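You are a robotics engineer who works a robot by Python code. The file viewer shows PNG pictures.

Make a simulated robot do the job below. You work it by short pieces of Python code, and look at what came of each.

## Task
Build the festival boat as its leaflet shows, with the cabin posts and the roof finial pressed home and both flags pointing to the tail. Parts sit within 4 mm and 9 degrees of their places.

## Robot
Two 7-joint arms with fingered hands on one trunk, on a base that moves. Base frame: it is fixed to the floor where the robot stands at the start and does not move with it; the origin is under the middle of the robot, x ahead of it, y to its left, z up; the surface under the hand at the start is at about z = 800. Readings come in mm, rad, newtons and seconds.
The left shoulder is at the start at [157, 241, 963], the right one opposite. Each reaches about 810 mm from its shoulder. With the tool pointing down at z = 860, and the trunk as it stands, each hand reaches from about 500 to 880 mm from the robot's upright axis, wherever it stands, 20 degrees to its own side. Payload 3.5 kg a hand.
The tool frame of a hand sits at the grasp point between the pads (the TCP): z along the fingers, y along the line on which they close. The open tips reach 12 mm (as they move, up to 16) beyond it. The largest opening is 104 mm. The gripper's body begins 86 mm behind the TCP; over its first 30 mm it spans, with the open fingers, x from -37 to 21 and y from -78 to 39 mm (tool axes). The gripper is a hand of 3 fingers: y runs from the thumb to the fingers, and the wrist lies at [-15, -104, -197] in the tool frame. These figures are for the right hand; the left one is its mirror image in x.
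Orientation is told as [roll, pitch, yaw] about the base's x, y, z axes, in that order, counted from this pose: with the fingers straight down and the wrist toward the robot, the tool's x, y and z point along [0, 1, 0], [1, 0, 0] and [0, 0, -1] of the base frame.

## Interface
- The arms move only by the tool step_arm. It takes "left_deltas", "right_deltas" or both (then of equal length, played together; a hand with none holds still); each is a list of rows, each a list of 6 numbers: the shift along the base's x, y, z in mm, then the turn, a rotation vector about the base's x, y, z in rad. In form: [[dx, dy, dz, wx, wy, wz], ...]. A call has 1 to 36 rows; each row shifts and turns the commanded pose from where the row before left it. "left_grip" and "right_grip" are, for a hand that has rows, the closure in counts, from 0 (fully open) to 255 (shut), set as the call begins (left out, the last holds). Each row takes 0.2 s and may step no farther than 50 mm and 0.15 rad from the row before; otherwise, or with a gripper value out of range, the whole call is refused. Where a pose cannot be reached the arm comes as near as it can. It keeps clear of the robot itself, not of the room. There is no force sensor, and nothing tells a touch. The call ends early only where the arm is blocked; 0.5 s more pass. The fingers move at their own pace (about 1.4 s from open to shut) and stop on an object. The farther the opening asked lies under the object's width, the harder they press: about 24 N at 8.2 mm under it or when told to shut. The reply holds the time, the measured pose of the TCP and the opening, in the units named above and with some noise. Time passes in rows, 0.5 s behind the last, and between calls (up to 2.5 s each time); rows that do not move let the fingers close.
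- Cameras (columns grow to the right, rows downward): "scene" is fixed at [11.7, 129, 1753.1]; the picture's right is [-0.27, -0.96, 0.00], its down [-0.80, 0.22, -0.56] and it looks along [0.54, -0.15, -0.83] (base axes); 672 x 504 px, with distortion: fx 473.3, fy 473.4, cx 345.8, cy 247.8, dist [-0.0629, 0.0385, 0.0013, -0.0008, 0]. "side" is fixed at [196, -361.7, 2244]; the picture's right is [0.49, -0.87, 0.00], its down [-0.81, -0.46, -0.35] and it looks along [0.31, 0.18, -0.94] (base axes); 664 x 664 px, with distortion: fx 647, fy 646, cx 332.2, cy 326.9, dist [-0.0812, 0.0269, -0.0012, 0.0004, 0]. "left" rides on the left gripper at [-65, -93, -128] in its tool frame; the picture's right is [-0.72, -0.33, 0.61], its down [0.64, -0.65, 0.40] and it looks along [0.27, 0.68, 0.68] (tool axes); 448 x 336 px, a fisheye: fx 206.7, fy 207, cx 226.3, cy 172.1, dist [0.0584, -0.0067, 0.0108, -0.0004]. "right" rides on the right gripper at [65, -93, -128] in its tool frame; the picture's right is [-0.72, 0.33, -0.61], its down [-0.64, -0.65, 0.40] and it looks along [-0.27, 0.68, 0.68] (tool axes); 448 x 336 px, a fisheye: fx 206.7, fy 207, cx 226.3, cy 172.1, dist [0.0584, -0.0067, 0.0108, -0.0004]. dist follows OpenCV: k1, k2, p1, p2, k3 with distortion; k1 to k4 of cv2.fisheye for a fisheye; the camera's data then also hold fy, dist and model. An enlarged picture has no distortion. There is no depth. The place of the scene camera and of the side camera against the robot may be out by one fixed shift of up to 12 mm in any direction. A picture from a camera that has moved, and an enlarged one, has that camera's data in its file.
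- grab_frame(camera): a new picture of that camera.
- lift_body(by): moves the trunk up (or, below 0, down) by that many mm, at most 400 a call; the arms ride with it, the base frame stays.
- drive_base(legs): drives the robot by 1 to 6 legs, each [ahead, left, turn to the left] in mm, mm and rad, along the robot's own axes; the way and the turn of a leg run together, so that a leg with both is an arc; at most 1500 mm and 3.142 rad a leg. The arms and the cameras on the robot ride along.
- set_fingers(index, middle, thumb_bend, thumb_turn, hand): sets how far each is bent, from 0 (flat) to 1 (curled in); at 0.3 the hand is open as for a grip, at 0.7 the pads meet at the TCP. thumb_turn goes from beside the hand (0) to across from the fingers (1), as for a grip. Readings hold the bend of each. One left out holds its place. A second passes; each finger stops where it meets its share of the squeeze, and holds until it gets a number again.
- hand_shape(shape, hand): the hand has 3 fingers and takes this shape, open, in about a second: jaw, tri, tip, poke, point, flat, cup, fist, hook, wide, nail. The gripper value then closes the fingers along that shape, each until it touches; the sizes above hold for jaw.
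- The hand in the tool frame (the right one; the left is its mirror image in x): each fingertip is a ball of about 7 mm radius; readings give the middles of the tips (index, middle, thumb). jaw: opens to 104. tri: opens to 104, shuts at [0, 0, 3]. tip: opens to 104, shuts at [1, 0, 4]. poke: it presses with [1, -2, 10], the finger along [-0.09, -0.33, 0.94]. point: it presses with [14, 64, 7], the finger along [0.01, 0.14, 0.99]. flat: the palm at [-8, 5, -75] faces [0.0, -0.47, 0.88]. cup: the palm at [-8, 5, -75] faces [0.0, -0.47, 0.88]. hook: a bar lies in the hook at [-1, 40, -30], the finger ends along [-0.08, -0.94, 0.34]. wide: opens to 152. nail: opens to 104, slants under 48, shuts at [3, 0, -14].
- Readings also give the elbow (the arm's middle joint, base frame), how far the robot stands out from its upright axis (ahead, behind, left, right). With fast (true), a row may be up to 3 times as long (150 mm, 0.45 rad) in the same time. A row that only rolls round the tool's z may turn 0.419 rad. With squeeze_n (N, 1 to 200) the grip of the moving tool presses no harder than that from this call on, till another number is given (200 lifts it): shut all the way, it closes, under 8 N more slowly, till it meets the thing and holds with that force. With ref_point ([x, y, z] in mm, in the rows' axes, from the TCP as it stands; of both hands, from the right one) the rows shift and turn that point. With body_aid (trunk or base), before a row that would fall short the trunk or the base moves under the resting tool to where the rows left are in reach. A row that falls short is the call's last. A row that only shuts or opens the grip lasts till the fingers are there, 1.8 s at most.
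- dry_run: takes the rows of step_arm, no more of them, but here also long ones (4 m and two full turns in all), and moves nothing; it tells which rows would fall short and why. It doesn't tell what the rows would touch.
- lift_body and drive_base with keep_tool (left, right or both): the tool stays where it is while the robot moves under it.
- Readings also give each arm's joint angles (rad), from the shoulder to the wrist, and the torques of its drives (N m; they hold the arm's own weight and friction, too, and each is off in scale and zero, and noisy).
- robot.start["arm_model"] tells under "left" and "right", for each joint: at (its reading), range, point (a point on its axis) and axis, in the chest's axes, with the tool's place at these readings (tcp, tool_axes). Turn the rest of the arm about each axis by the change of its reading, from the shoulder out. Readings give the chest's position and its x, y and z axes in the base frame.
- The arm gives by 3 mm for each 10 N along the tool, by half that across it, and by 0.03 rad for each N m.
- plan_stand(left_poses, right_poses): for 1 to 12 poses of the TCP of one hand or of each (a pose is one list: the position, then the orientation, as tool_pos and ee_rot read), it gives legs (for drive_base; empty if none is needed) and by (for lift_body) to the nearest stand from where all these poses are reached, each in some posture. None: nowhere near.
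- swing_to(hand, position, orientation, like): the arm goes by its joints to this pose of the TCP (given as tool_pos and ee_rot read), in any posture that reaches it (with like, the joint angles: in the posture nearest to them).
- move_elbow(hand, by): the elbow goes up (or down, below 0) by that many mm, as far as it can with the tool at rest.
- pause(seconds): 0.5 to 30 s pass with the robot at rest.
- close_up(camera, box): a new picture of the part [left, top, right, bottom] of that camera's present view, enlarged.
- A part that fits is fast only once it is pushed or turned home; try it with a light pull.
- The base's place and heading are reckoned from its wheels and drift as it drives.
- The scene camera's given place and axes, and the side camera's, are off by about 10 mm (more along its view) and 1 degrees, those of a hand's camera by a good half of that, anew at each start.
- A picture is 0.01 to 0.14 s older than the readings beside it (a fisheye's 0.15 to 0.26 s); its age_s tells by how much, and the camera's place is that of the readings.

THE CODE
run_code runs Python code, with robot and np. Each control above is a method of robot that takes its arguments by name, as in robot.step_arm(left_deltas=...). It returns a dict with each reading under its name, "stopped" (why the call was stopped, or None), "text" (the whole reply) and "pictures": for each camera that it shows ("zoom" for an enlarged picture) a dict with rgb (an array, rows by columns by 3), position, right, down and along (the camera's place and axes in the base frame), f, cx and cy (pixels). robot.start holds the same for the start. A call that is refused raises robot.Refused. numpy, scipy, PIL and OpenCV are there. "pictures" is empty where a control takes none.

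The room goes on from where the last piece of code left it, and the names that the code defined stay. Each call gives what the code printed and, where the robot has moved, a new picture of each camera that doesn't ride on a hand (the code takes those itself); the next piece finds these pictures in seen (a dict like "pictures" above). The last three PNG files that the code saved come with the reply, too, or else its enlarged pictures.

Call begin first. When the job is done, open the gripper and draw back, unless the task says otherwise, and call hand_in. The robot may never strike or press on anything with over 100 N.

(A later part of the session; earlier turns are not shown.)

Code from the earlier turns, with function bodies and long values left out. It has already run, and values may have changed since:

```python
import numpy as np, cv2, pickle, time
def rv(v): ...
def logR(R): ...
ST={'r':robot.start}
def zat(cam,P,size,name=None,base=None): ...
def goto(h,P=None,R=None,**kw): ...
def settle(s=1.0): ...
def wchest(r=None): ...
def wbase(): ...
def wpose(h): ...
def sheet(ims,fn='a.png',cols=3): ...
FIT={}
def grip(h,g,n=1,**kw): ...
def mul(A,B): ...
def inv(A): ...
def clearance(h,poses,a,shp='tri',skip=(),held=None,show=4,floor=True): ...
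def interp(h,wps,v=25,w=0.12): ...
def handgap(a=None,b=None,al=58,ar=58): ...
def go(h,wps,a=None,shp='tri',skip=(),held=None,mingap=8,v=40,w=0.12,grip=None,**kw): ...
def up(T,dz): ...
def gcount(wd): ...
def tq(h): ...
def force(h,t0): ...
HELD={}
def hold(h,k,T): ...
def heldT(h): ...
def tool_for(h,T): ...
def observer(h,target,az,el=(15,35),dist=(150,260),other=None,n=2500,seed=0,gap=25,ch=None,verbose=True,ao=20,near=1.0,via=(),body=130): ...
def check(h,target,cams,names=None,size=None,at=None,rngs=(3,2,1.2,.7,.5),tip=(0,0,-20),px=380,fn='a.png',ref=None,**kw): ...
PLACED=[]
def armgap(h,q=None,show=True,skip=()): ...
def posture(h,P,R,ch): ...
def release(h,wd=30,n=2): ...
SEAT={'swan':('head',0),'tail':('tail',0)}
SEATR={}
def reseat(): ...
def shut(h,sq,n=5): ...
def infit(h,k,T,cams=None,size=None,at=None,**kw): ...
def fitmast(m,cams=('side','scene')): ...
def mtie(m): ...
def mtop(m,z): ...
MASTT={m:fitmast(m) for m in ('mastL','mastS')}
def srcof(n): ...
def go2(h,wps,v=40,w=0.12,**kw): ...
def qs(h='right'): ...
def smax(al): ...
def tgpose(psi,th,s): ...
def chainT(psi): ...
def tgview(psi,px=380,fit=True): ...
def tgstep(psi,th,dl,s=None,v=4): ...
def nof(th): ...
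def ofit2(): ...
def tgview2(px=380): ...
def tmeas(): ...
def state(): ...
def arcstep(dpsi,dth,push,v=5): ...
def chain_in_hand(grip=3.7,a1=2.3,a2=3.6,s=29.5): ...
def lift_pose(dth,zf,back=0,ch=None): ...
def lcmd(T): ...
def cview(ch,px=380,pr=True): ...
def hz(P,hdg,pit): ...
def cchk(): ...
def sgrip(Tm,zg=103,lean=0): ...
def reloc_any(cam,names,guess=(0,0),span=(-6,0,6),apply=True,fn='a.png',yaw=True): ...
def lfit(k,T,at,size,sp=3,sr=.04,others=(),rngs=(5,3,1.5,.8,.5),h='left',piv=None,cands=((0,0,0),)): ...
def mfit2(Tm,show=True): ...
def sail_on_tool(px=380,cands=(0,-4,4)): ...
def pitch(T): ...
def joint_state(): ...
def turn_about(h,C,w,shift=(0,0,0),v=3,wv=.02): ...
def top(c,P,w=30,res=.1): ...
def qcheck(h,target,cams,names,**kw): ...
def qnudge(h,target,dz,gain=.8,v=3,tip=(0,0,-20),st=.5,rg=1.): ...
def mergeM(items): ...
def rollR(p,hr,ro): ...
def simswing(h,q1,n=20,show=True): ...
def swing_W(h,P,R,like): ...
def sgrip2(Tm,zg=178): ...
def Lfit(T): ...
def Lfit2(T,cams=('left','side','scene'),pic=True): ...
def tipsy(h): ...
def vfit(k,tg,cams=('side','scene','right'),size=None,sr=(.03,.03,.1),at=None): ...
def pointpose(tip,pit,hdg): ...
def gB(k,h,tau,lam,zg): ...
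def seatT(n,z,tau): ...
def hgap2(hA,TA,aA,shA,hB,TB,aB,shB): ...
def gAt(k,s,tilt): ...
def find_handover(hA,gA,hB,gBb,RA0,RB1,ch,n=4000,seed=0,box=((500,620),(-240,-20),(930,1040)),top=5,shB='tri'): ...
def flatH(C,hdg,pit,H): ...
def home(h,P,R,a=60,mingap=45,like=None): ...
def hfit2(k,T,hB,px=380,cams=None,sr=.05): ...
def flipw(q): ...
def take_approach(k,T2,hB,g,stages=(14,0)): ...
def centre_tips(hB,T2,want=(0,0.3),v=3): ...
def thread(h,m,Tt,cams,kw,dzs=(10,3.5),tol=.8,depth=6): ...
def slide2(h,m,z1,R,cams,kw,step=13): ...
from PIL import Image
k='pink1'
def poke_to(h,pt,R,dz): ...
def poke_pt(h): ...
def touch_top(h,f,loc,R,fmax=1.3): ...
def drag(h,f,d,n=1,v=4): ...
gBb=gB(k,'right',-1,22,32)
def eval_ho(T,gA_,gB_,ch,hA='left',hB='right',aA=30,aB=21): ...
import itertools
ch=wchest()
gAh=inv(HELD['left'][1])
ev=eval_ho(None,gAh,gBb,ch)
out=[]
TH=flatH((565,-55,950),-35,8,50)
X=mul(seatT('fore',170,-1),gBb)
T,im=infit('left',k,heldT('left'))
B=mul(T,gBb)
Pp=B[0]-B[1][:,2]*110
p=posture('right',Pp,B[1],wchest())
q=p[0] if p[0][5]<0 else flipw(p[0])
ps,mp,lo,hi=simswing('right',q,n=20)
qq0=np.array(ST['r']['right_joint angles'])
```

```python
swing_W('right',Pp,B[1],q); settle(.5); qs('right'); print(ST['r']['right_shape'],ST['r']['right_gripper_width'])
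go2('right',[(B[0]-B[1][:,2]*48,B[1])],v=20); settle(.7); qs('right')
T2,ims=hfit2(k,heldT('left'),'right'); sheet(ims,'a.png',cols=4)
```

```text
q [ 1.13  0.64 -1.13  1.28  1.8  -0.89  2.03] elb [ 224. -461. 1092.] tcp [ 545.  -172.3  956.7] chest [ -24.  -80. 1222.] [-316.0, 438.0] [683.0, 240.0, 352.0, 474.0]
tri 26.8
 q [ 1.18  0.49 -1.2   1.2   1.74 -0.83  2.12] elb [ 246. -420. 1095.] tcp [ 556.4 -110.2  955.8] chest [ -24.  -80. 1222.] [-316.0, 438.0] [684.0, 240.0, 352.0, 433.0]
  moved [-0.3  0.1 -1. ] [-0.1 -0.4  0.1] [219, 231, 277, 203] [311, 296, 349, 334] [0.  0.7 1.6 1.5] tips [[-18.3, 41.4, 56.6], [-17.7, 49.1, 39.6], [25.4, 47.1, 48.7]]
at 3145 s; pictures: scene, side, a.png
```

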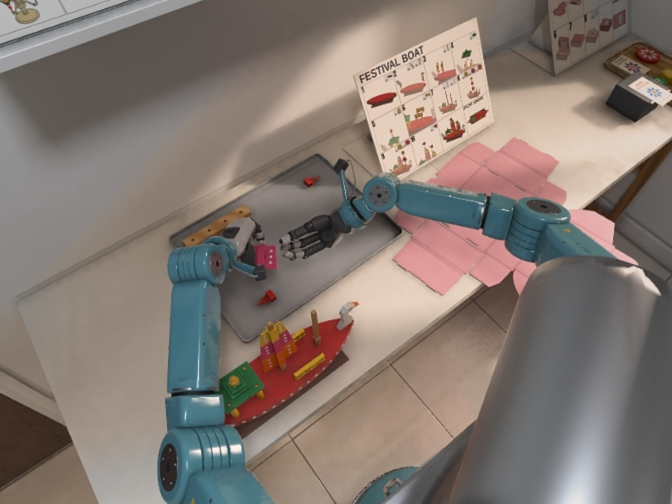

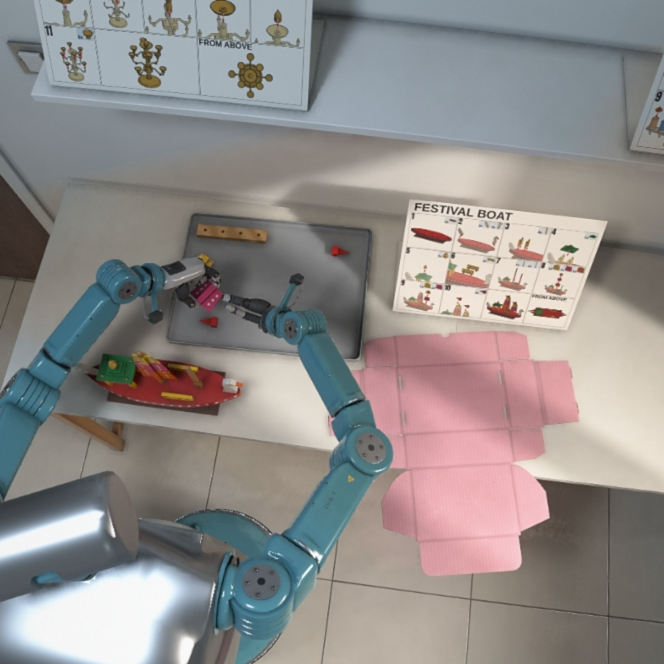

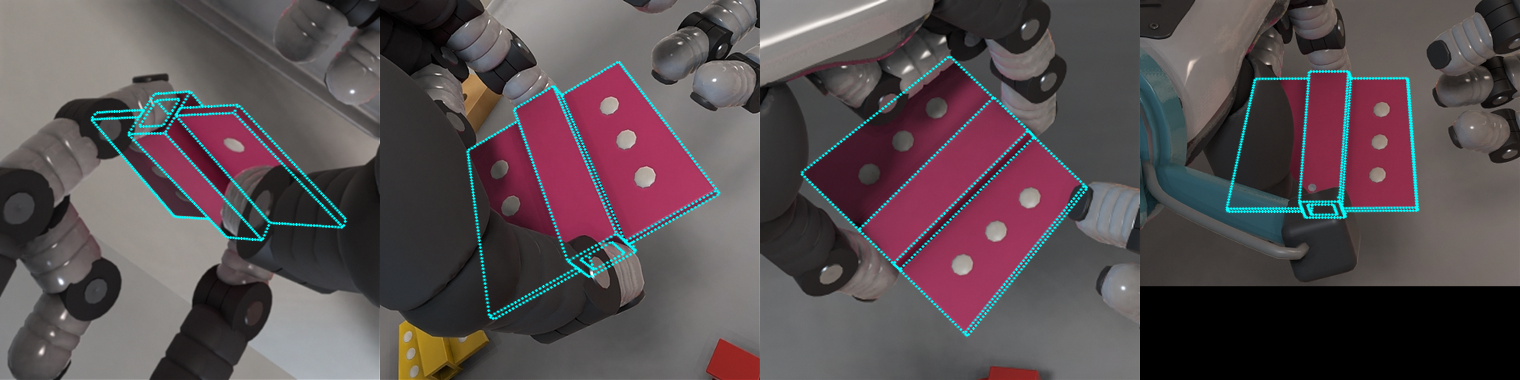

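```python
T2,ims=take_approach(k,T2,'right',gBb); sheet(ims,'a.png',cols=4)
print(hgap2('left',wpose('left'),29.3,'tip','right',wpose('right'),21,'tri'), ST['r']['left_gripper_width'])
```

```text
moved [0.8 0.3 0.4] [ 0.1  0.1 -0. ] [153, 203, 235, 178] [234, 256, 269, 282] [0.  0.6 0.8 0.6] tips [[-21.8, 8.5, 48.4], [-21.3, 16.2, 31.4], [21.9, 14.2, 40.4]]
  moved [-0.3 -0.1  0.3] [ 0.1 -0.1  0.1] [136, 164, 208, 155] [256, 222, 239, 246] [0.  0.5 0.8 1. ] tips [[-21.7, -5.1, 40.5], [-21.3, 2.6, 23.5], [22.0, 0.4, 32.2]]
(4.6, 'middle', 'thumb') 43.1
at 3150 s; pictures: scene, side, a.png
```

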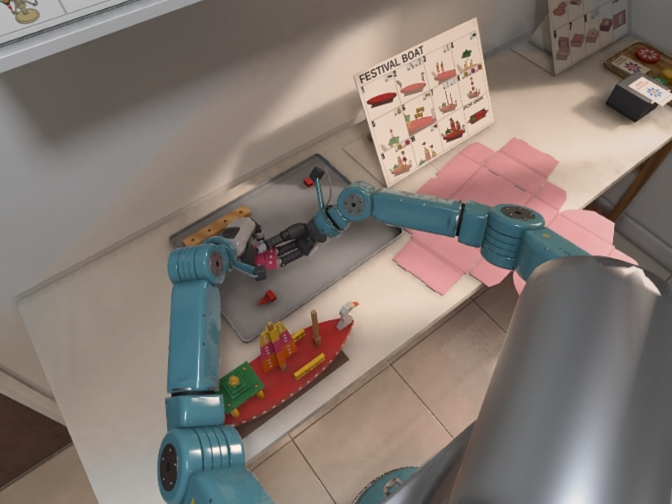

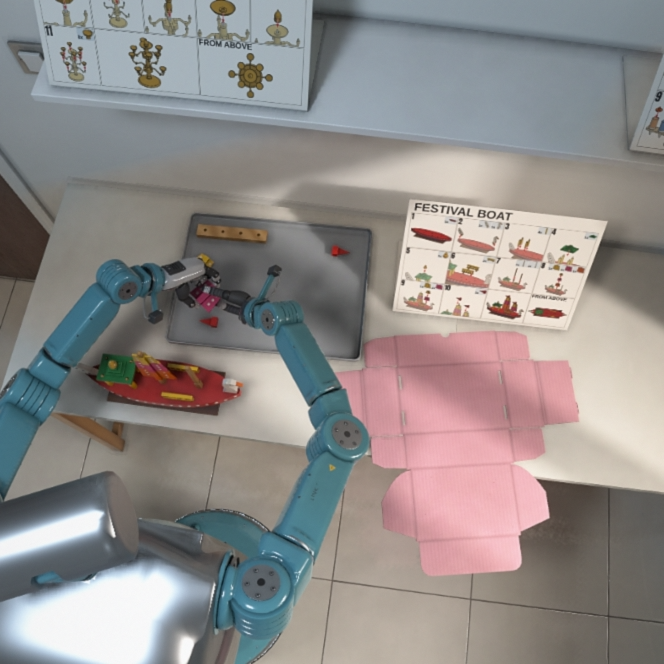

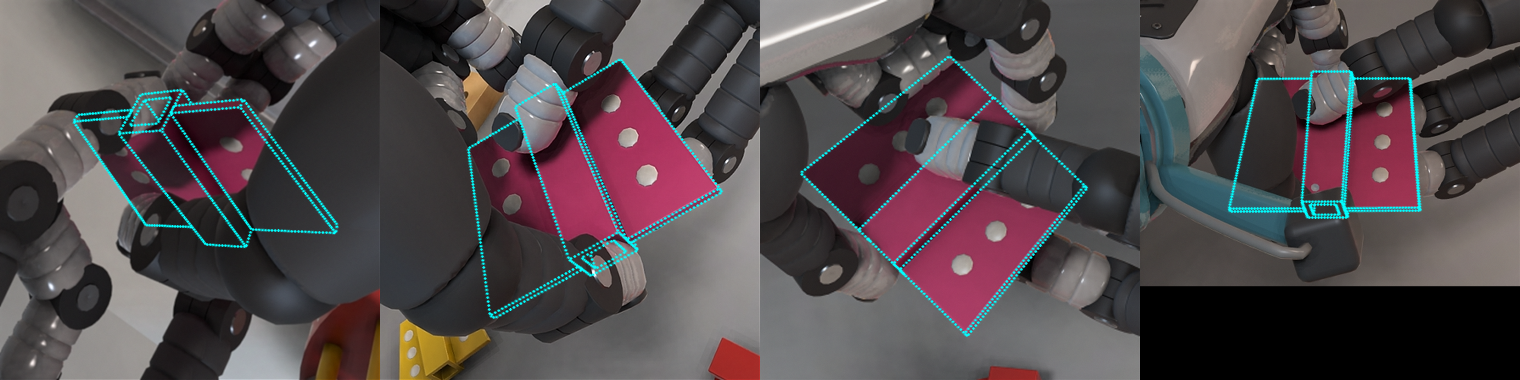

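```python
hB='right'; centre_tips(hB,T2,want=(0,1.0)); grip(hB,gcount(20),n=3); settle(.5); T2,ims=hfit2(k,T2,hB)
centre_tips(hB,T2,want=(0,.9)); tB=tq(hB); tA=tq('left'); shut(hB,4); print(ST['r']['right_gripper_width'],ST['r']['right_fingertips'],force(hB,tB),force('left',tA))
T2,ims=hfit2(k,T2,hB); sheet(ims,'a.png',cols=4)
```

```text
mid [ 0.2 -0.4 32.1]
  moved [ 0.4 -0.  -0.5] [-0. -0. -0.] [138, 157, 209, 163] [243, 209, 241, 248] [0.  0.7 0.9 0.8] tips [[-17.6, -2.3, 40.1], [-17.4, 4.2, 23.3], [17.3, 0.9, 31.8]]
  mid [-0.1  0.9 31.8]
10.9 [[8.9, 12.8, 4.3], [-9.2, 12.2, 3.7], [0.4, -14.0, 2.4]] [ 0.16 -0.29 -0.25] [-0.18  0.56  0.46]
  moved [-0.3  0.1  0.2] [-0.   0.1  0.1] [132, 158, 208, 166] [235, 210, 273, 245] [0.  0.7 1.  0.9] tips [[-13.7, -2.7, 39.7], [-13.2, 4.6, 23.1], [13.1, 2.2, 32.4]]
at 3154 s; pictures: scene, side, a.png
```

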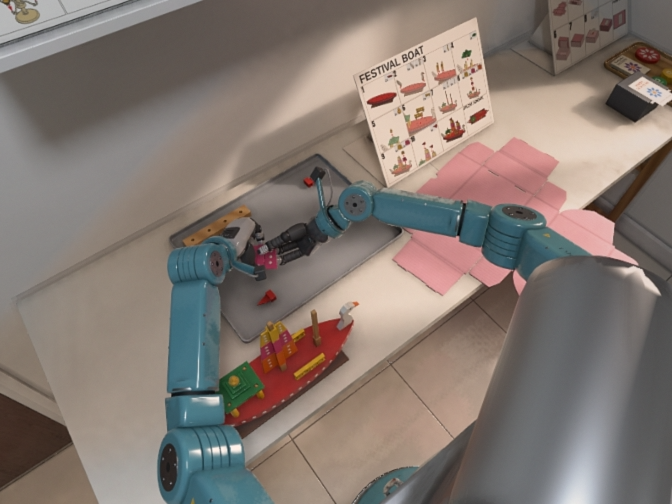

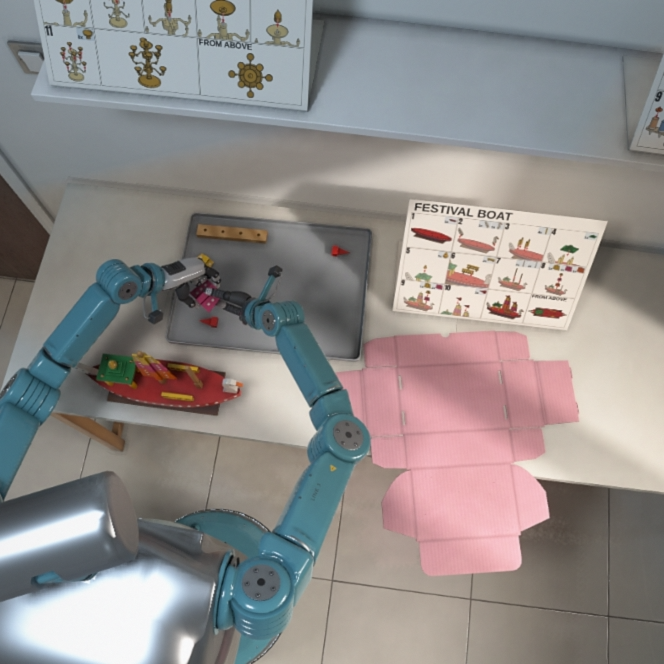

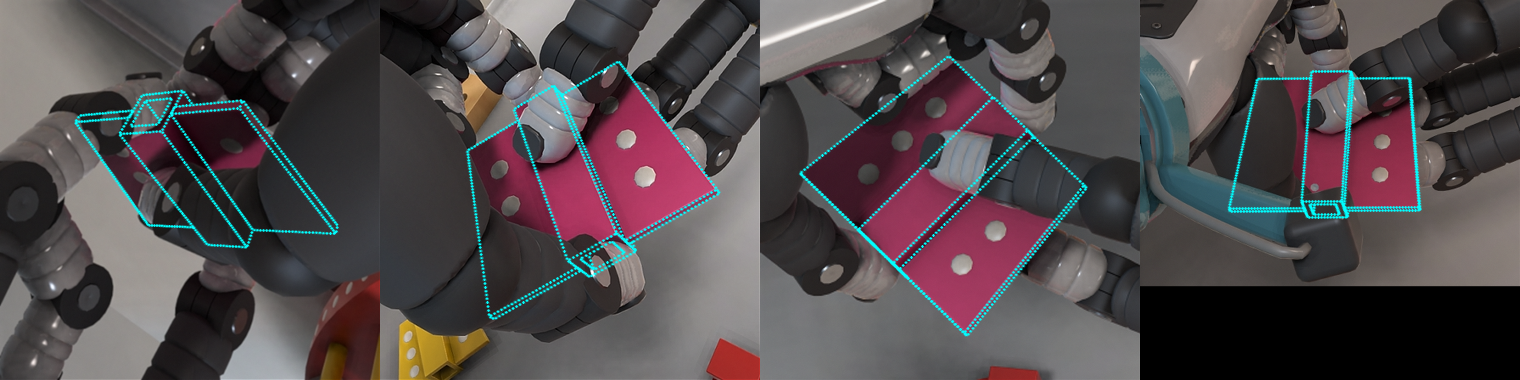

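```python
grip(hB,255,n=3,squeeze_n=9); settle(.6); print(ST['r']['right_gripper_width'],ST['r']['right_fingertips'])
release('left',68,n=6); settle(.6); T2,ims=hfit2(k,T2,hB); hold(hB,k,T2); FIT[k]=T2
P,R=wpose('left'); goto('left',P-R[:,2]*20,R,v=6); goto('left',P-R[:,2]*60,R,v=15); settle(.6); qs('left'); armgap('left')
T2,ims=hfit2(k,heldT(hB),hB); hold(hB,k,T2); FIT[k]=T2; sheet(ims,'a.png',cols=4)
```

```text
9.9 [[8.1, 11.1, 3.6], [-9.0, 11.3, 3.9], [0.4, -14.0, 2.4]]
  moved [ 0.4 -0.   0.7] [ 1.5  0.5 -0.2] [252, 210, 280, 173] [321, 286, 415, 301] [0.  0.6 1.1 1.1] tips [[-12.3, -1.4, 39.9], [-12.5, 4.6, 23.3], [12.6, 1.7, 30.9]]
 q [ 1.16  0.22 -0.68  1.21  1.   -1.17  0.03] elb [ 266.  226. 1091.] tcp [ 570.8  -41.7 1010.4] chest [ -24.  -80. 1222.] [-316.0, 438.0] [685.0, 240.0, 364.0, 391.0]
 arm left mastL 99, y2 100, pink2 125
  moved [ 0.1 -0.1  0. ] [-0.  -0.1 -0. ] [272, 318, 319, 351] [321, 363, 447, 442] [0.  1.3 1.3 1.1] tips [[-12.3, -1.5, 39.8], [-12.5, 4.6, 23.2], [12.5, 1.6, 30.8]]
at 3161 s; pictures: scene, side, a.png
```

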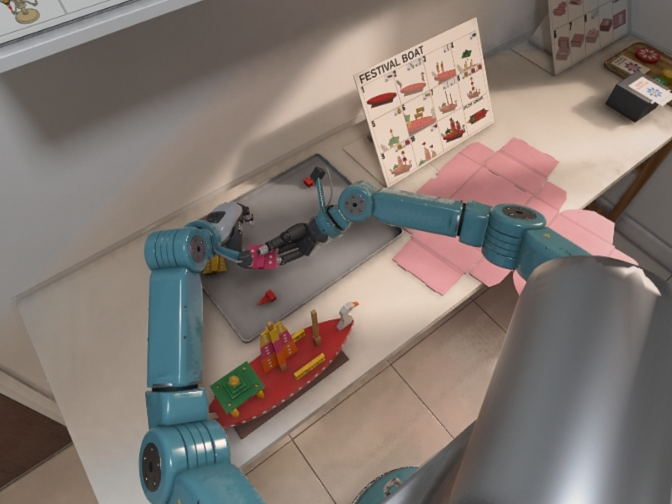

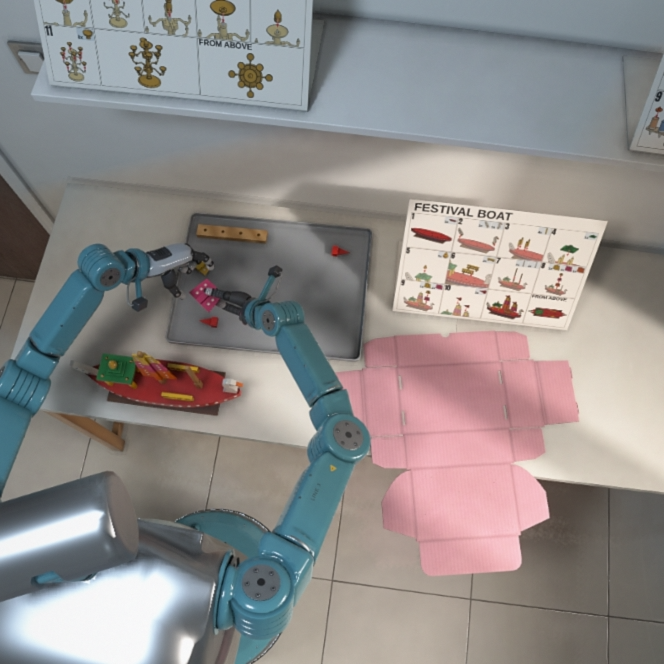

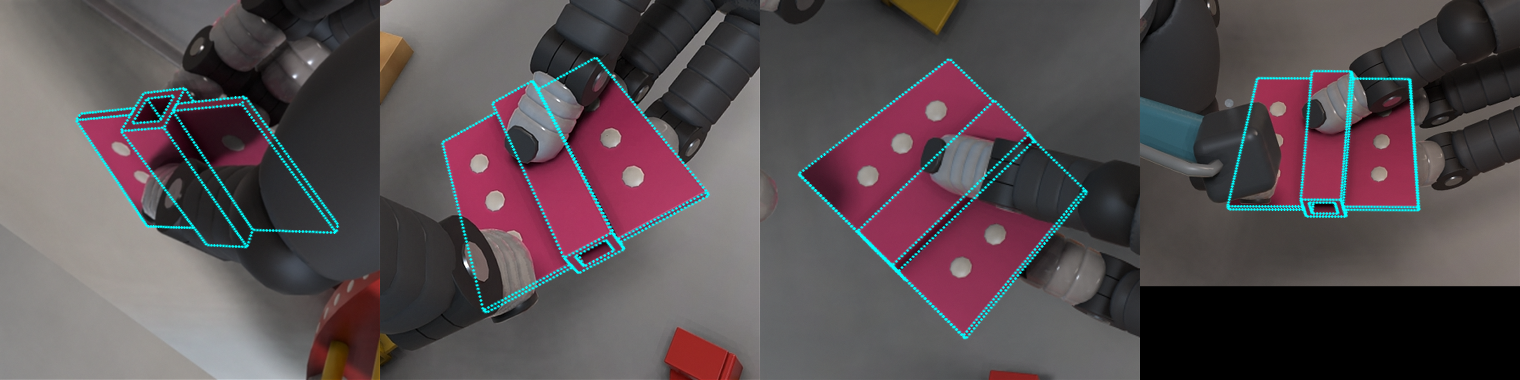

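```python
m='mastS'; Rs=seatT('fore',35,-1)[1]
P,R=wpose(hB); Tu=(np.array([525,-170,985.]),Rs)
go(hB,[(P-R[:,2]*60,R),tool_for(hB,Tu)],a=14,held=HELD[hB],mingap=20,v=25,w=.08); settle(.6); qs(hB); armgap(hB); FIT[k]=heldT(hB)
MASTT[m]=fitmast(m); topS=mtop(m,142.7)[0]; print(topS)
oth=[tool_for(hB,seatT('fore',z,-1)) for z in (170,143,100,50)]+[wpose(hB)]
for az in ((-10,50),(130,200)):
    ob=observer('left',topS,az,el=(-5,25),other=oth,n=2500)
    if ob:
        p=posture('left',*ob,wchest()); print(p[0].round(2),end=' '); armgap('left',p[0])
        if az[0]<0: obA=ob
        else: obB=ob
```

```text
gaps: floor 94.3 (middle @0), swan 118.6 (part @6), rail1 inf (index @0)
 hands (np.float64(38.4), 'index', 'thumb')
 q [ 0.97  0.76 -0.97  1.56  1.75 -0.42  0.61] elb [ 186. -499. 1080.] tcp [ 527.3 -175.7 1017.8] chest [ -24.  -80. 1222.] [-316.0, 438.0] [685.0, 240.0, 364.0, 509.0]
 arm right floor 225, swan 225, rim 233
  mastS foot [-0.18 -0.    0.3 ] top [-0.05  0.11  0.3 ] ang [-0.05  0.05  0.03] [271, 244] [347, 348]
[386.69 -63.26 993.07]
 no observer pose 0 {'scene': 941, 'hand': 4, 'ik': 2}
 observer [ 439.23   67.66 1002.75] az,el [135.14  -0.95] d 178 margin 0.27 rot 0.92
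[ 0.18  0.69 -0.52  2.24 -0.4  -0.5   0.82]  arm left roof 126, finial 128, post3 132
at 3167 s; pictures: scene, side, 15379_zoom.png, 15381_zoom.png
```

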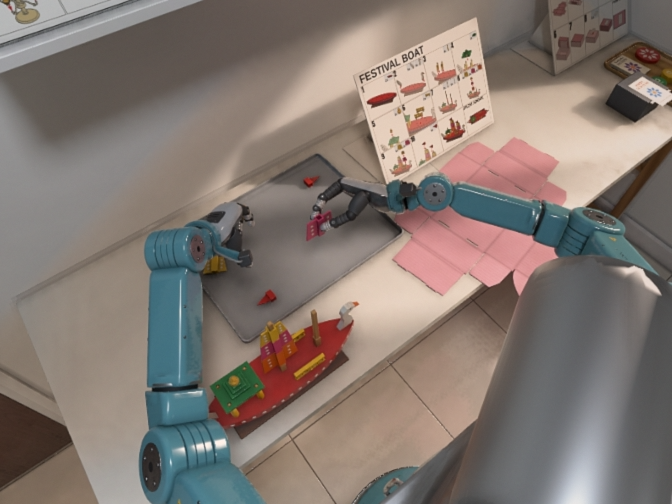

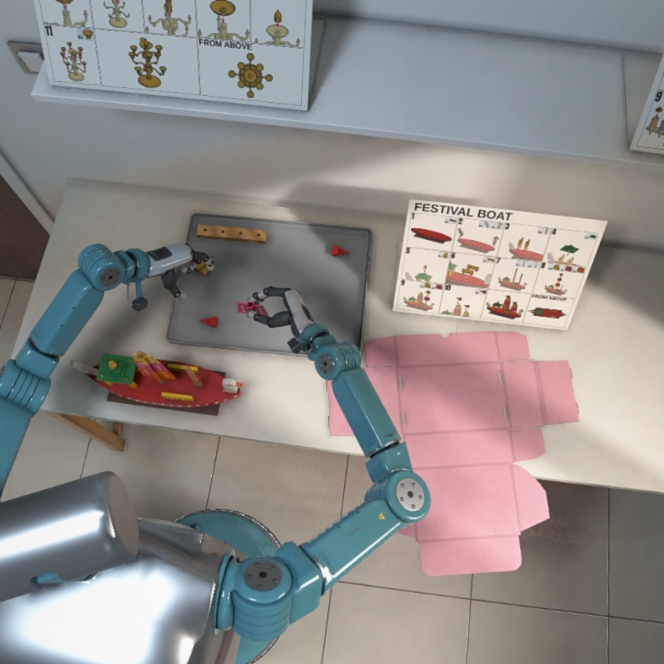

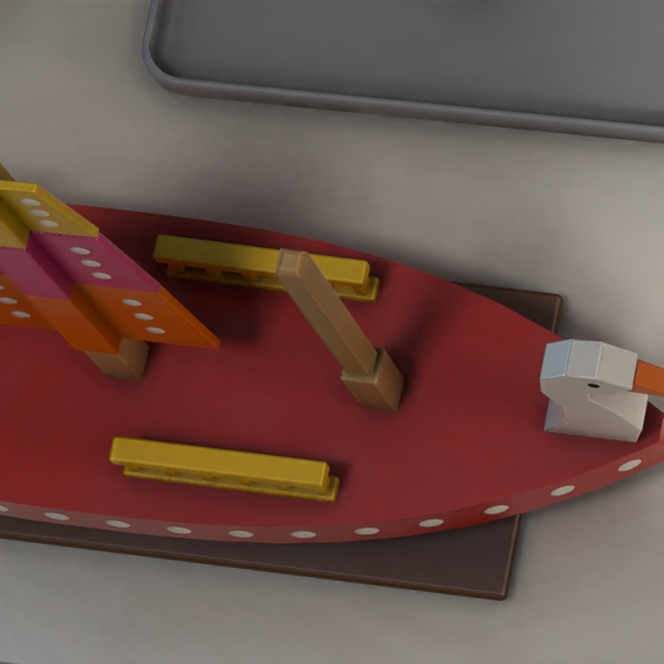

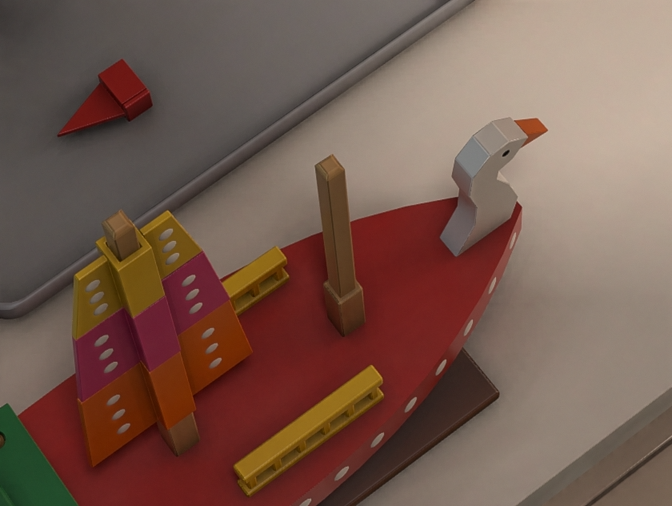

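```python
cands=[]
for az,el,ds in (((25,72),(0,30),(150,300)),((115,170),(-5,25),(170,300))):
  for seed in (0,1):
    ob=observer('left',topS,az,el=el,dist=ds,other=oth,n=5000,gap=45,seed=seed,near=.5)
    if ob:
        p=posture('left',*ob,wchest()); print(p[0].round(2),end=' '); armgap('left',p[0]); clearance('left',interp('left',[ob]),40,'tip',show=2); cands.append(ob)
```

```text
observer [501.57 -38.62 915.42] az,el [67.36 19.45] d 155 margin 0.37 rot 0.69
[ 1.21  0.18 -0.88  0.72  1.68 -1.32 -0.94]  arm left y2 80, mastL 87, finial 93
 gaps: y2 48.4 (cam @5), mastL 49.2 (cam @4)
 observer [499.35 -17.27 915.79] az,el [68.77 25.72] d 157 margin 0.62 rot 0.43
[ 1.11  0.34 -0.88  0.97  1.64 -1.18 -0.38]  arm left finial 94, y2 104, roof 108
 gaps: y2 48.0 (cam @5), mastL 48.9 (cam @4)
 observer [478.63  65.13 991.68] az,el [115.09  11.01] d 190 margin 0.47 rot 0.63
[ 0.66  0.86 -0.73  2.04  0.65 -0.55  0.16]  arm left finial 127, y2 131, mastL 139
 gaps: mastL 19.3 (cam @3), y2 24.1 (cam @4)
 observer [480.45  83.88 984.77] az,el [117.71  13.63] d 174 margin 0.42 rot 0.59
[ 0.5   0.79 -0.6   2.09  0.31 -0.66  0.61]  arm left finial 120, y2 129, roof 133
 gaps: mastL 17.1 (cam @4), y2 22.7 (cam @5)
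at 3167 s; pictures: scene, side
```

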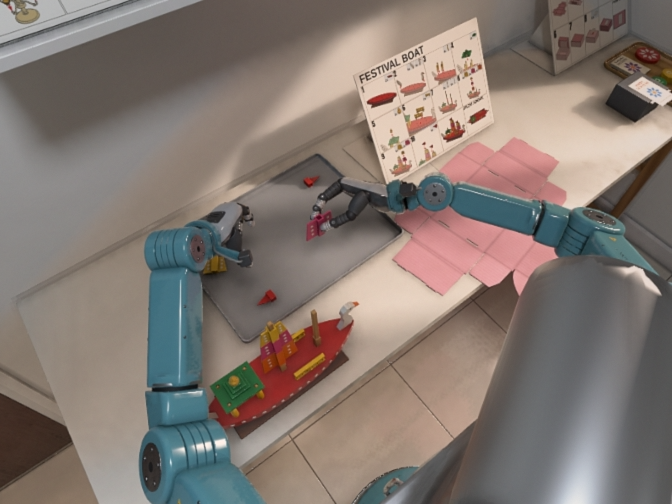

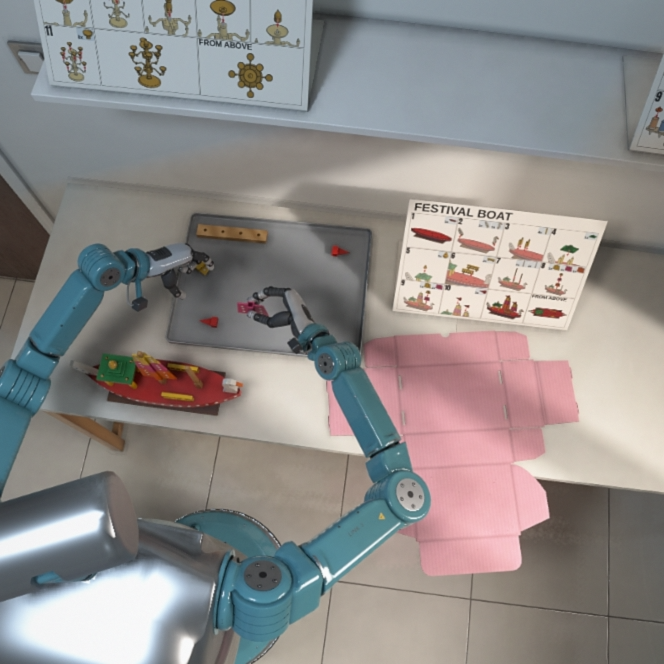

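```python
ob=(cands[1][0]+[10,-3,-6],cands[1][1])
go('left',[ob],shp='tip',mingap=35,v=25); settle(.6); qs('left'); armgap('left')
Tt=(mtop(m,142.7)[0],Rs); print(Tt[0])
go(hB,[tool_for(hB,(np.array([450,-120,1030.]),Rs)),tool_for(hB,up(Tt,27))],a=14,held=HELD[hB],mingap=15,v=25,w=.08); settle(.8); qs(hB); armgap(hB)
cams=['left','right','side','scene']; kw=dict(size=85,at=(0,0,8),tip=(0,0,0),px=380,rngs=(4,2.5,1.5,1,.7,.5),step=1.)
e,ang=check(hB,Tt,cams,mtie(m),**kw)
```

```text
gaps: y2 54.3 (cam @5), mastL 54.5 (cam @4), rail1 60.8 (thumb @5)
 q [ 1.06  0.19 -0.58  0.86  1.38 -1.31 -0.44] elb [ 249.  218. 1066.] tcp [509.5 -24.3 911.5] chest [ -24.  -80. 1222.] [-316.0, 438.0] [650.0, 240.0, 353.0, 509.0]
 arm left finial 78, y2 87, roof 92
[386.69 -63.26 993.07]
 gaps: mastS 27.4 (part @9), y2 27.7 (part @9), pink2 33.7 (part @9)
 q [ 0.75  0.69 -0.91  2.21  0.56 -0.7   1.72] elb [ 160. -479. 1030.] tcp [ 384.5  -63.9 1053.2] chest [ -23.  -80. 1222.] [-316.0, 438.0] [650.0, 240.0, 353.0, 488.0]
 arm right swan 198, mastS 202, y2 243
 tie left 361/540 [0.61 0.99 0.19]
 tie right 303/451 [ 0.9   1.28 -0.1 ]
 fit inl ['le 178/204', 'ri 272/323', 'si 374/475', 'sc 406/488'] sd [0.08 0.08 0.11] [0.07 0.05 0.06] shift [0.08 0.15 0.06 0.1 ]
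 in hand shifted [-0.78  0.63  0.14] [-0.78  2.5  -1.31] 
 TIP-target [-4.02  4.36 27.58] ang [-0.97  2.27 -1.19]
at 3172 s; pictures: scene, side, a.png
```

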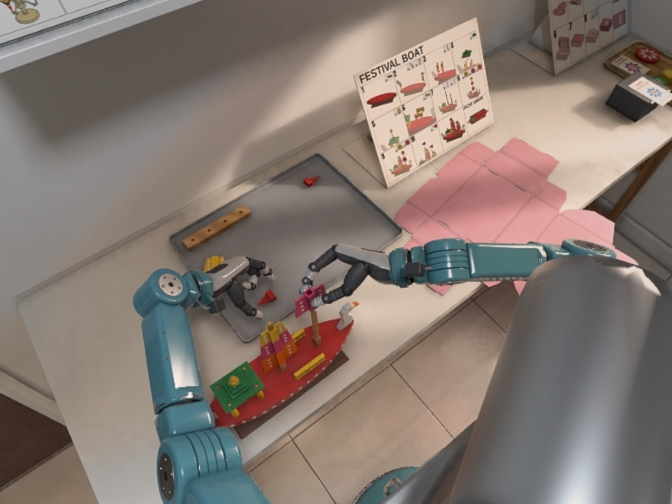

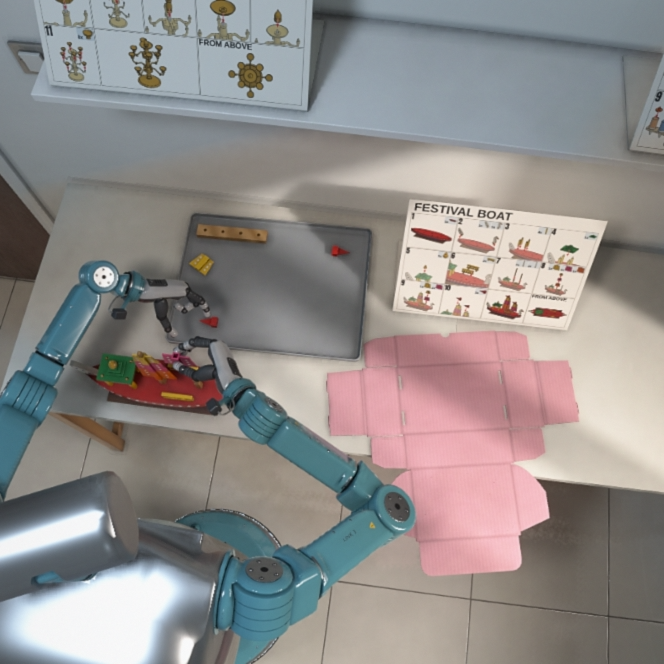

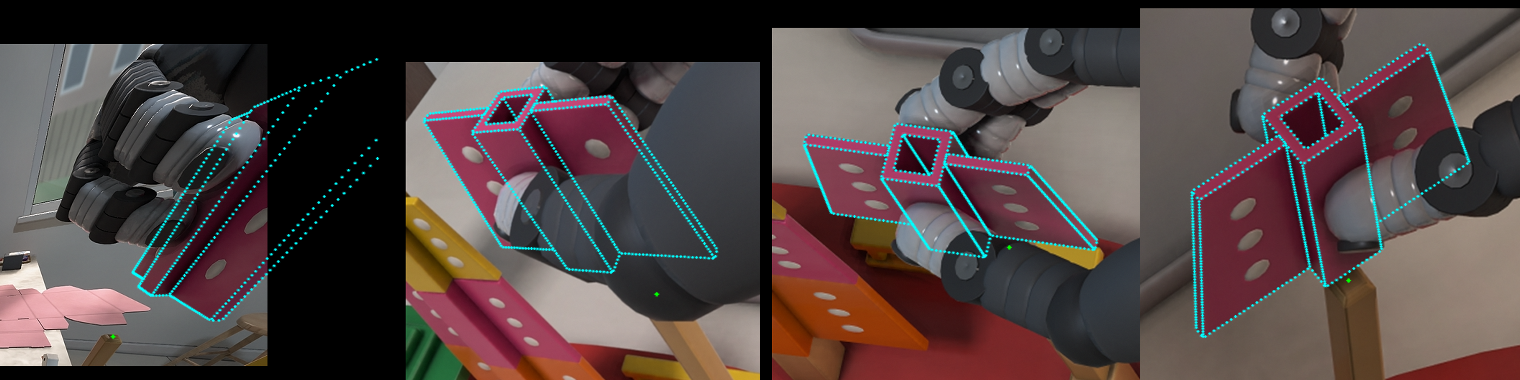

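```python
e=thread(hB,m,Tt,cams,kw)
```

```text
t 3173.3 tip [ 0.56 -2.48 10.31] ang [-0.4  0.5 -0.1] tips x [-12. -11.  12.] ['le 319/429', 'ri 261/329', 'si 384
  t 3174.2 tip [ 0.09 -1.38  3.11] ang [-0.3  0.5 -0.1] tips x [-12.6 -11.6  11.4] ['le 360/457', 'ri 256/325', 'si 358
  t 3174.6 tip [ 1.03 -0.85  2.76] ang [-0.1  0.5 -0.1] tips x [-12.3 -11.4  11.7] ['le 331/457', 'ri 265/320', 'si 371
  t 3175.2 tip [0.54 0.1  3.56] ang [-0.3  0.5 -0.2] tips x [-11.8 -10.9  12.2] ['le 351/449', 'ri 271/327', 'si 375
 F [ 0.2  0.9 -0.1]
 F [ 0.6  1.6 -0.1]
  t 3176.7 tip [ 0.41  0.34 -5.72] ang [-0.3  0.5 -0.2] tips x [-11.8 -10.8  12.2] ['le 360/426', 'ri 268/319', 'si 356
at 3177 s; pictures: scene, side, a.png
```

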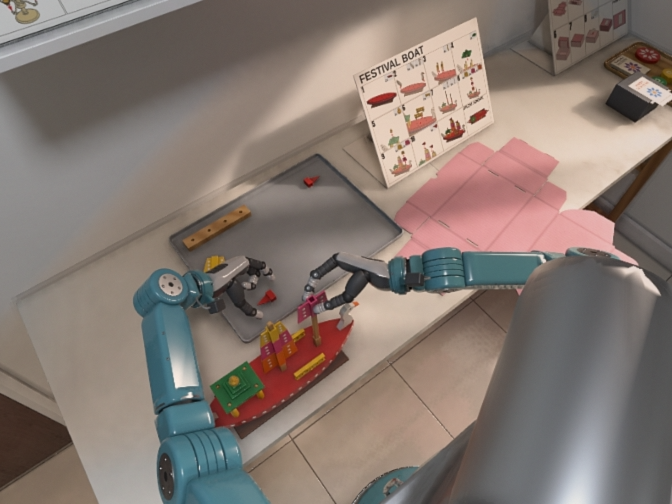

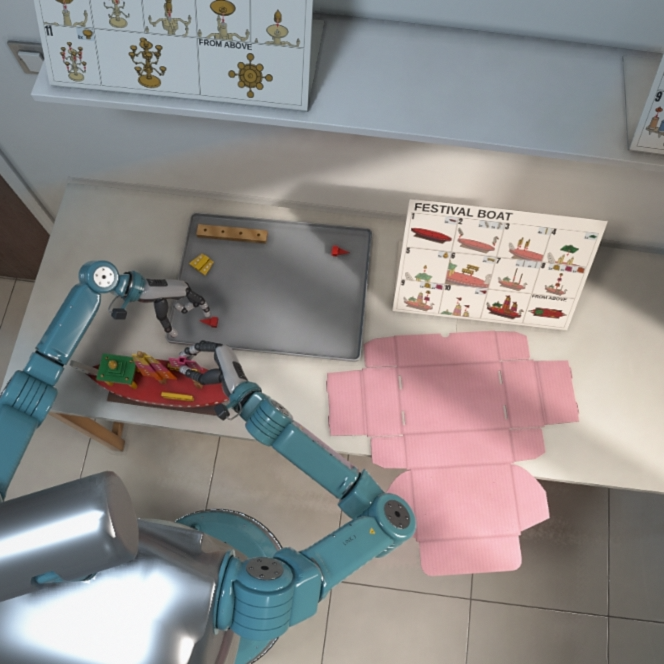

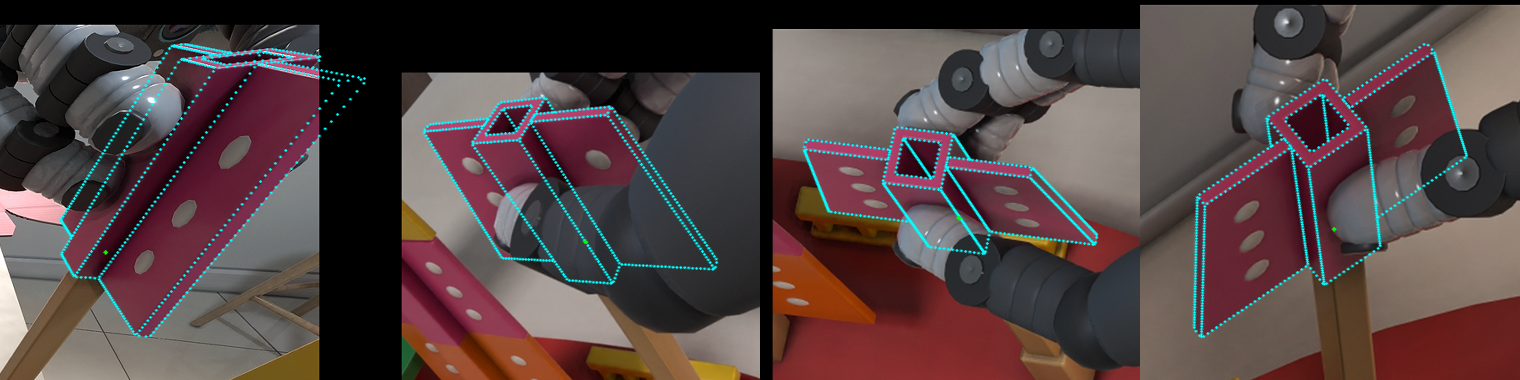

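```python
for z in (60,50,45,40,36): print(z,end=' '); clearance(hB,[tool_for(hB,(mtop(m,z)[0],Rs))],14,'tri',skip=(k,m),show=2)
ok=slide2(hB,m,62,Rs,cams,kw); qs(hB)
```

```text
60  gaps: swan 23.7 (palm2 @0), pink2 43.7 (index @0)
50  gaps: swan 15.1 (palm2 @0), orange 43.1 (index @0)
45  gaps: swan 11.1 (palm2 @0), orange 42.7 (index @0)
40  gaps: swan 7.5 (palm2 @0), rail1 39.2 (middle @0)
36  gaps: swan 4.8 (palm2 @0), rail1 35.6 (middle @0)
  t 3177.9 tip [-0.02  0.12  0.16] ang [-0.4  0.6 -0.2] tips x [-11.9 -11.   12.1] ['le 386/458', 'ri 266/319', 'si 335
     z 124.1 slip -0.6 F [0.3 0.1 0.2]
  t 3179.0 tip [ 0.37 -0.08 -0.66] ang [-0.3  0.6 -0.3] tips x [-12.9 -12.   12.6] ['le 358/463', 'ri 272/319', 'si 336
     z 110.5 slip 0.4 F [ 1.4  1.4 -0. ]
  t 3180.1 tip [-1.37  0.48  1.31] ang [-0.3  0.5 -0.3] tips x [-12.1 -11.2  13.4] ['le 365/457', 'ri 270/317', 'si 330
     z 98.8 slip 0.9 F [0.6 0.1 0.2]
  t 3181.3 tip [ 0.52  1.86 -1.41] ang [ 0.2 -0.2 -0.7] tips x [-11.6 -11.1  12.7] ['le 310/409', 'ri 199/268', 'si 301
     z 84.4 slip -1.5 F [ 2.5  2.6 -0.3]
  t 3182.4 tip [-0.02  0.44  0.08] ang [ 0.2 -0.4 -0.8] tips x [-12.3 -11.8  12.1] ['le 303/405', 'ri 231/273', 'si 269
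     z 71.4 slip 0.5 F [1.4 0.3 0.1]
  t 3183.4 tip [-0.37 -0.93 -1.11] ang [ 0.4 -0.4 -0.8] tips x [-11.9 -11.3  12.5] ['le 300/401', 'ri 220/276', 'si 283
     z 60.9 slip -0.1 F [ 1.6  0.9 -0.3]
 q [ 0.56  0.67 -0.98  1.96  0.48 -0.33  1.56] elb [ 121. -476.  998.] tcp [386.6 -70.  943.4] chest [ -23.  -80. 1222.] [-316.0, 438.0] [650.0, 240.0, 353.0, 483.0]
at 3183 s; pictures: scene, side, a.png
```

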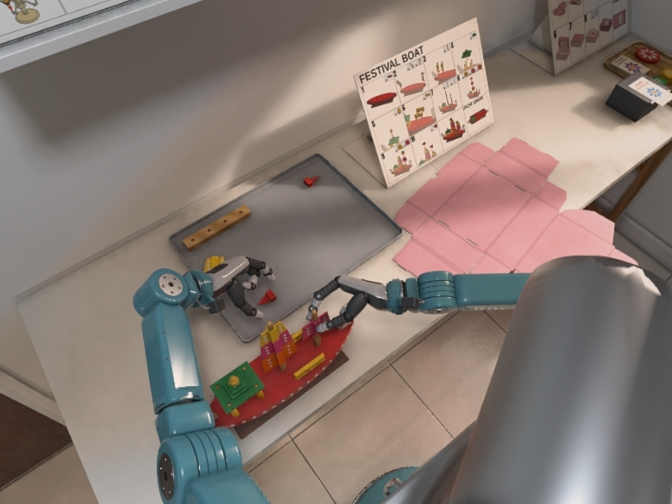

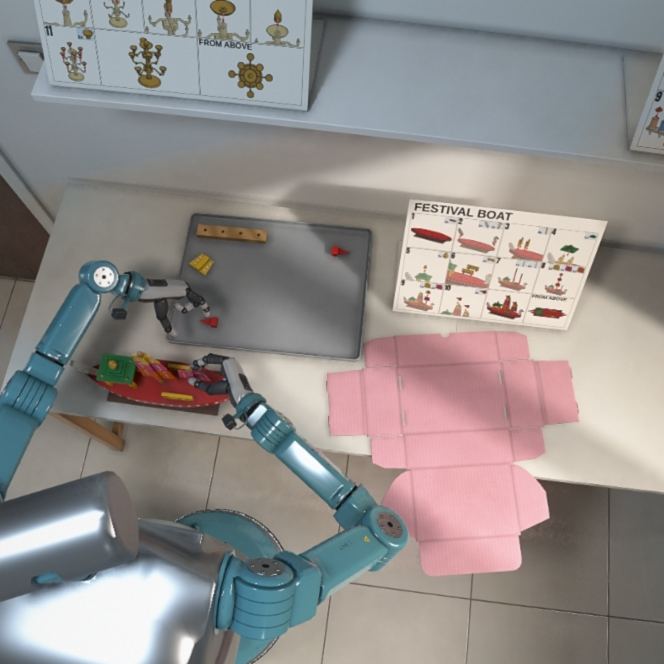

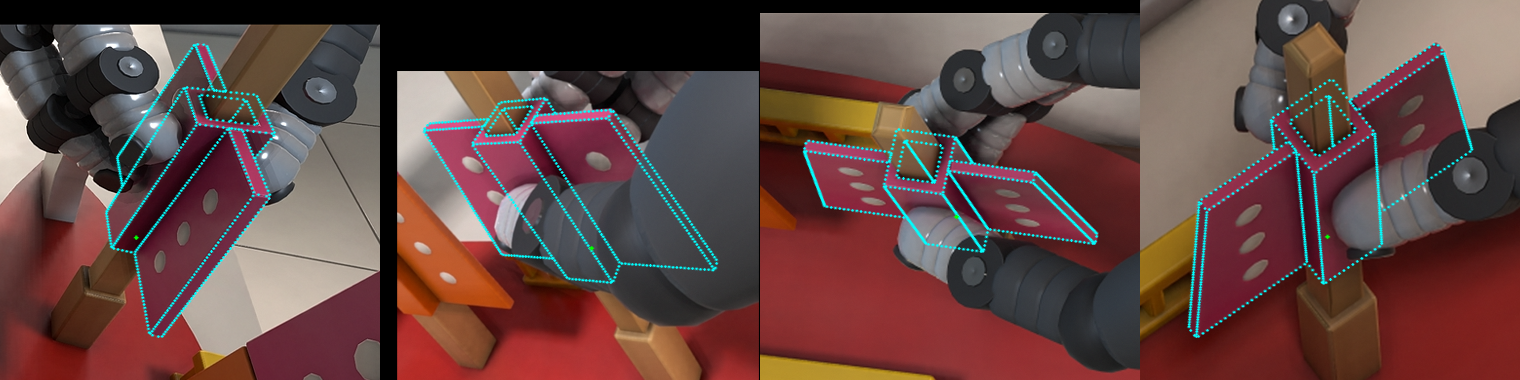

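```python
ST['t0']=tq(hB); ok=slide2(hB,m,47,Rs,cams,kw,step=14)
sw=FIT['swan'][0]+[0,0,70]
ims=[zat(c,sw+[0,0,5],130) for c in ('left','right','scene')]
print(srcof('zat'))
sheet([np.array(Image.fromarray(i['rgb']).resize((480,int(480*i['rgb'].shape[0]/i['rgb'].shape[1])))) for i in ims if i],'a.png',cols=3)
```

```text
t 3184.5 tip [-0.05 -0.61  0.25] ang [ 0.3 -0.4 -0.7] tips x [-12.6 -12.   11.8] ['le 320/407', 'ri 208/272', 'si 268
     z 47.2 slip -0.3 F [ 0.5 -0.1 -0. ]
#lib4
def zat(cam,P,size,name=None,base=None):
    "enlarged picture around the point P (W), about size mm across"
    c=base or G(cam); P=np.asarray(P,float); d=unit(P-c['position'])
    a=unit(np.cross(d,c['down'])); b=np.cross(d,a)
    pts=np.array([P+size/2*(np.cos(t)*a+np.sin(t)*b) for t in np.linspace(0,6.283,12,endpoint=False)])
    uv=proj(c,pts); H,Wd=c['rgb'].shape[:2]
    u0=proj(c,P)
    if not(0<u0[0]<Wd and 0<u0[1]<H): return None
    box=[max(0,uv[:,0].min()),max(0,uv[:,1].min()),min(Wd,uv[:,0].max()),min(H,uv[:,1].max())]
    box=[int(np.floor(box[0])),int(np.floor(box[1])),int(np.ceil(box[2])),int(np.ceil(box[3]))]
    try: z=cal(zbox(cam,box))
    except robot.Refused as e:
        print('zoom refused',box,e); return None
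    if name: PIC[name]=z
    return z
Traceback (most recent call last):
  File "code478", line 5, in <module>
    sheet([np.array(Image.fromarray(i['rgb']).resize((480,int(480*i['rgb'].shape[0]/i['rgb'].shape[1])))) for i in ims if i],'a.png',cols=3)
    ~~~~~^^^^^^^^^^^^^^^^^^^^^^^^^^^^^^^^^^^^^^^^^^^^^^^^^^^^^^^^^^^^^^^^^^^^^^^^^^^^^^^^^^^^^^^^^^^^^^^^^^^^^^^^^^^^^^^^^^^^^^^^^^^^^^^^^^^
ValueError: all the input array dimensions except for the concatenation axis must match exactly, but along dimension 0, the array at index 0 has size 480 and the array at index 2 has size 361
at 3185 s; pictures: scene, side, a.png
```

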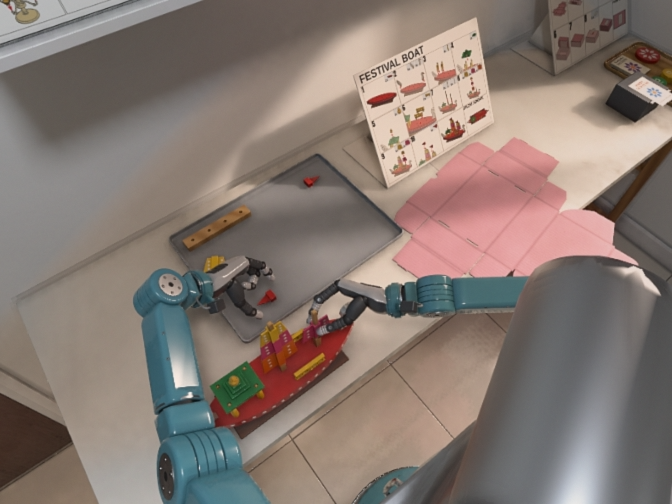

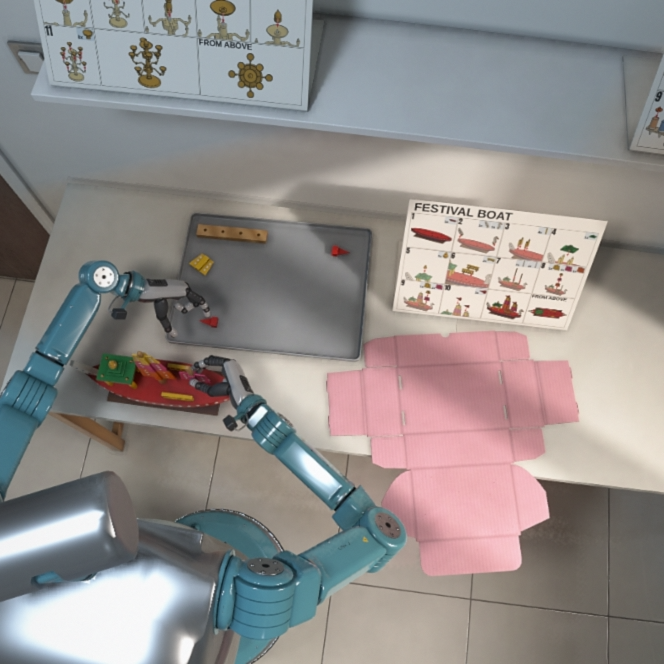

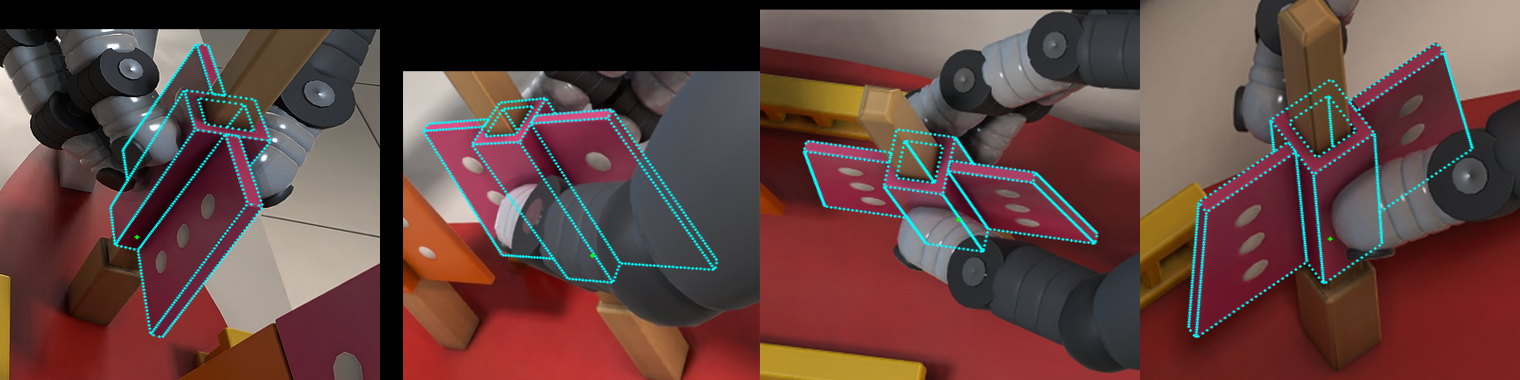

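```python
ok=slide2(hB,m,42,Rs,cams,kw,step=6)
clearance(hB,[wpose(hB)],23,'tri',skip=(k,m),show=3)
release(hB,32,n=5); settle(.8)
P,R=wpose(hB); goto(hB,P+[0,0,10],R,v=6); P,R=wpose(hB); goto(hB,P-R[:,2]*60+[0,0,8],R,v=15); settle(.6)
PLACED.append(k); SEAT[k]=('fore',35.); SEATR[k]=rv([0,0,np.pi]); reseat(); sheet(vfit(k,FIT[k],cams=('side','scene','right','left')),'a.png',cols=4)
```

```text
t 3185.2 tip [-0.03 -0.76  0.19] ang [ 0.4 -0.  -0.4] tips x [-11.3 -10.9  13. ] ['le 326/413', 'ri 191/276', 'si 280
     z 42.2 slip 0.7 F [-0.2 -0.8  0.4]
 gaps: swan 9.1 (palm2 @0), rail1 39.9 (middle @0), rail2 44.1 (thumb @0)
  pink1   off [-0.3  0.1  0. ] deg [ 0.1 -0.  -0.7] [295, 312, 177, 265] [345, 346, 229, 323]
at 3191 s; pictures: scene, side, a.png
```

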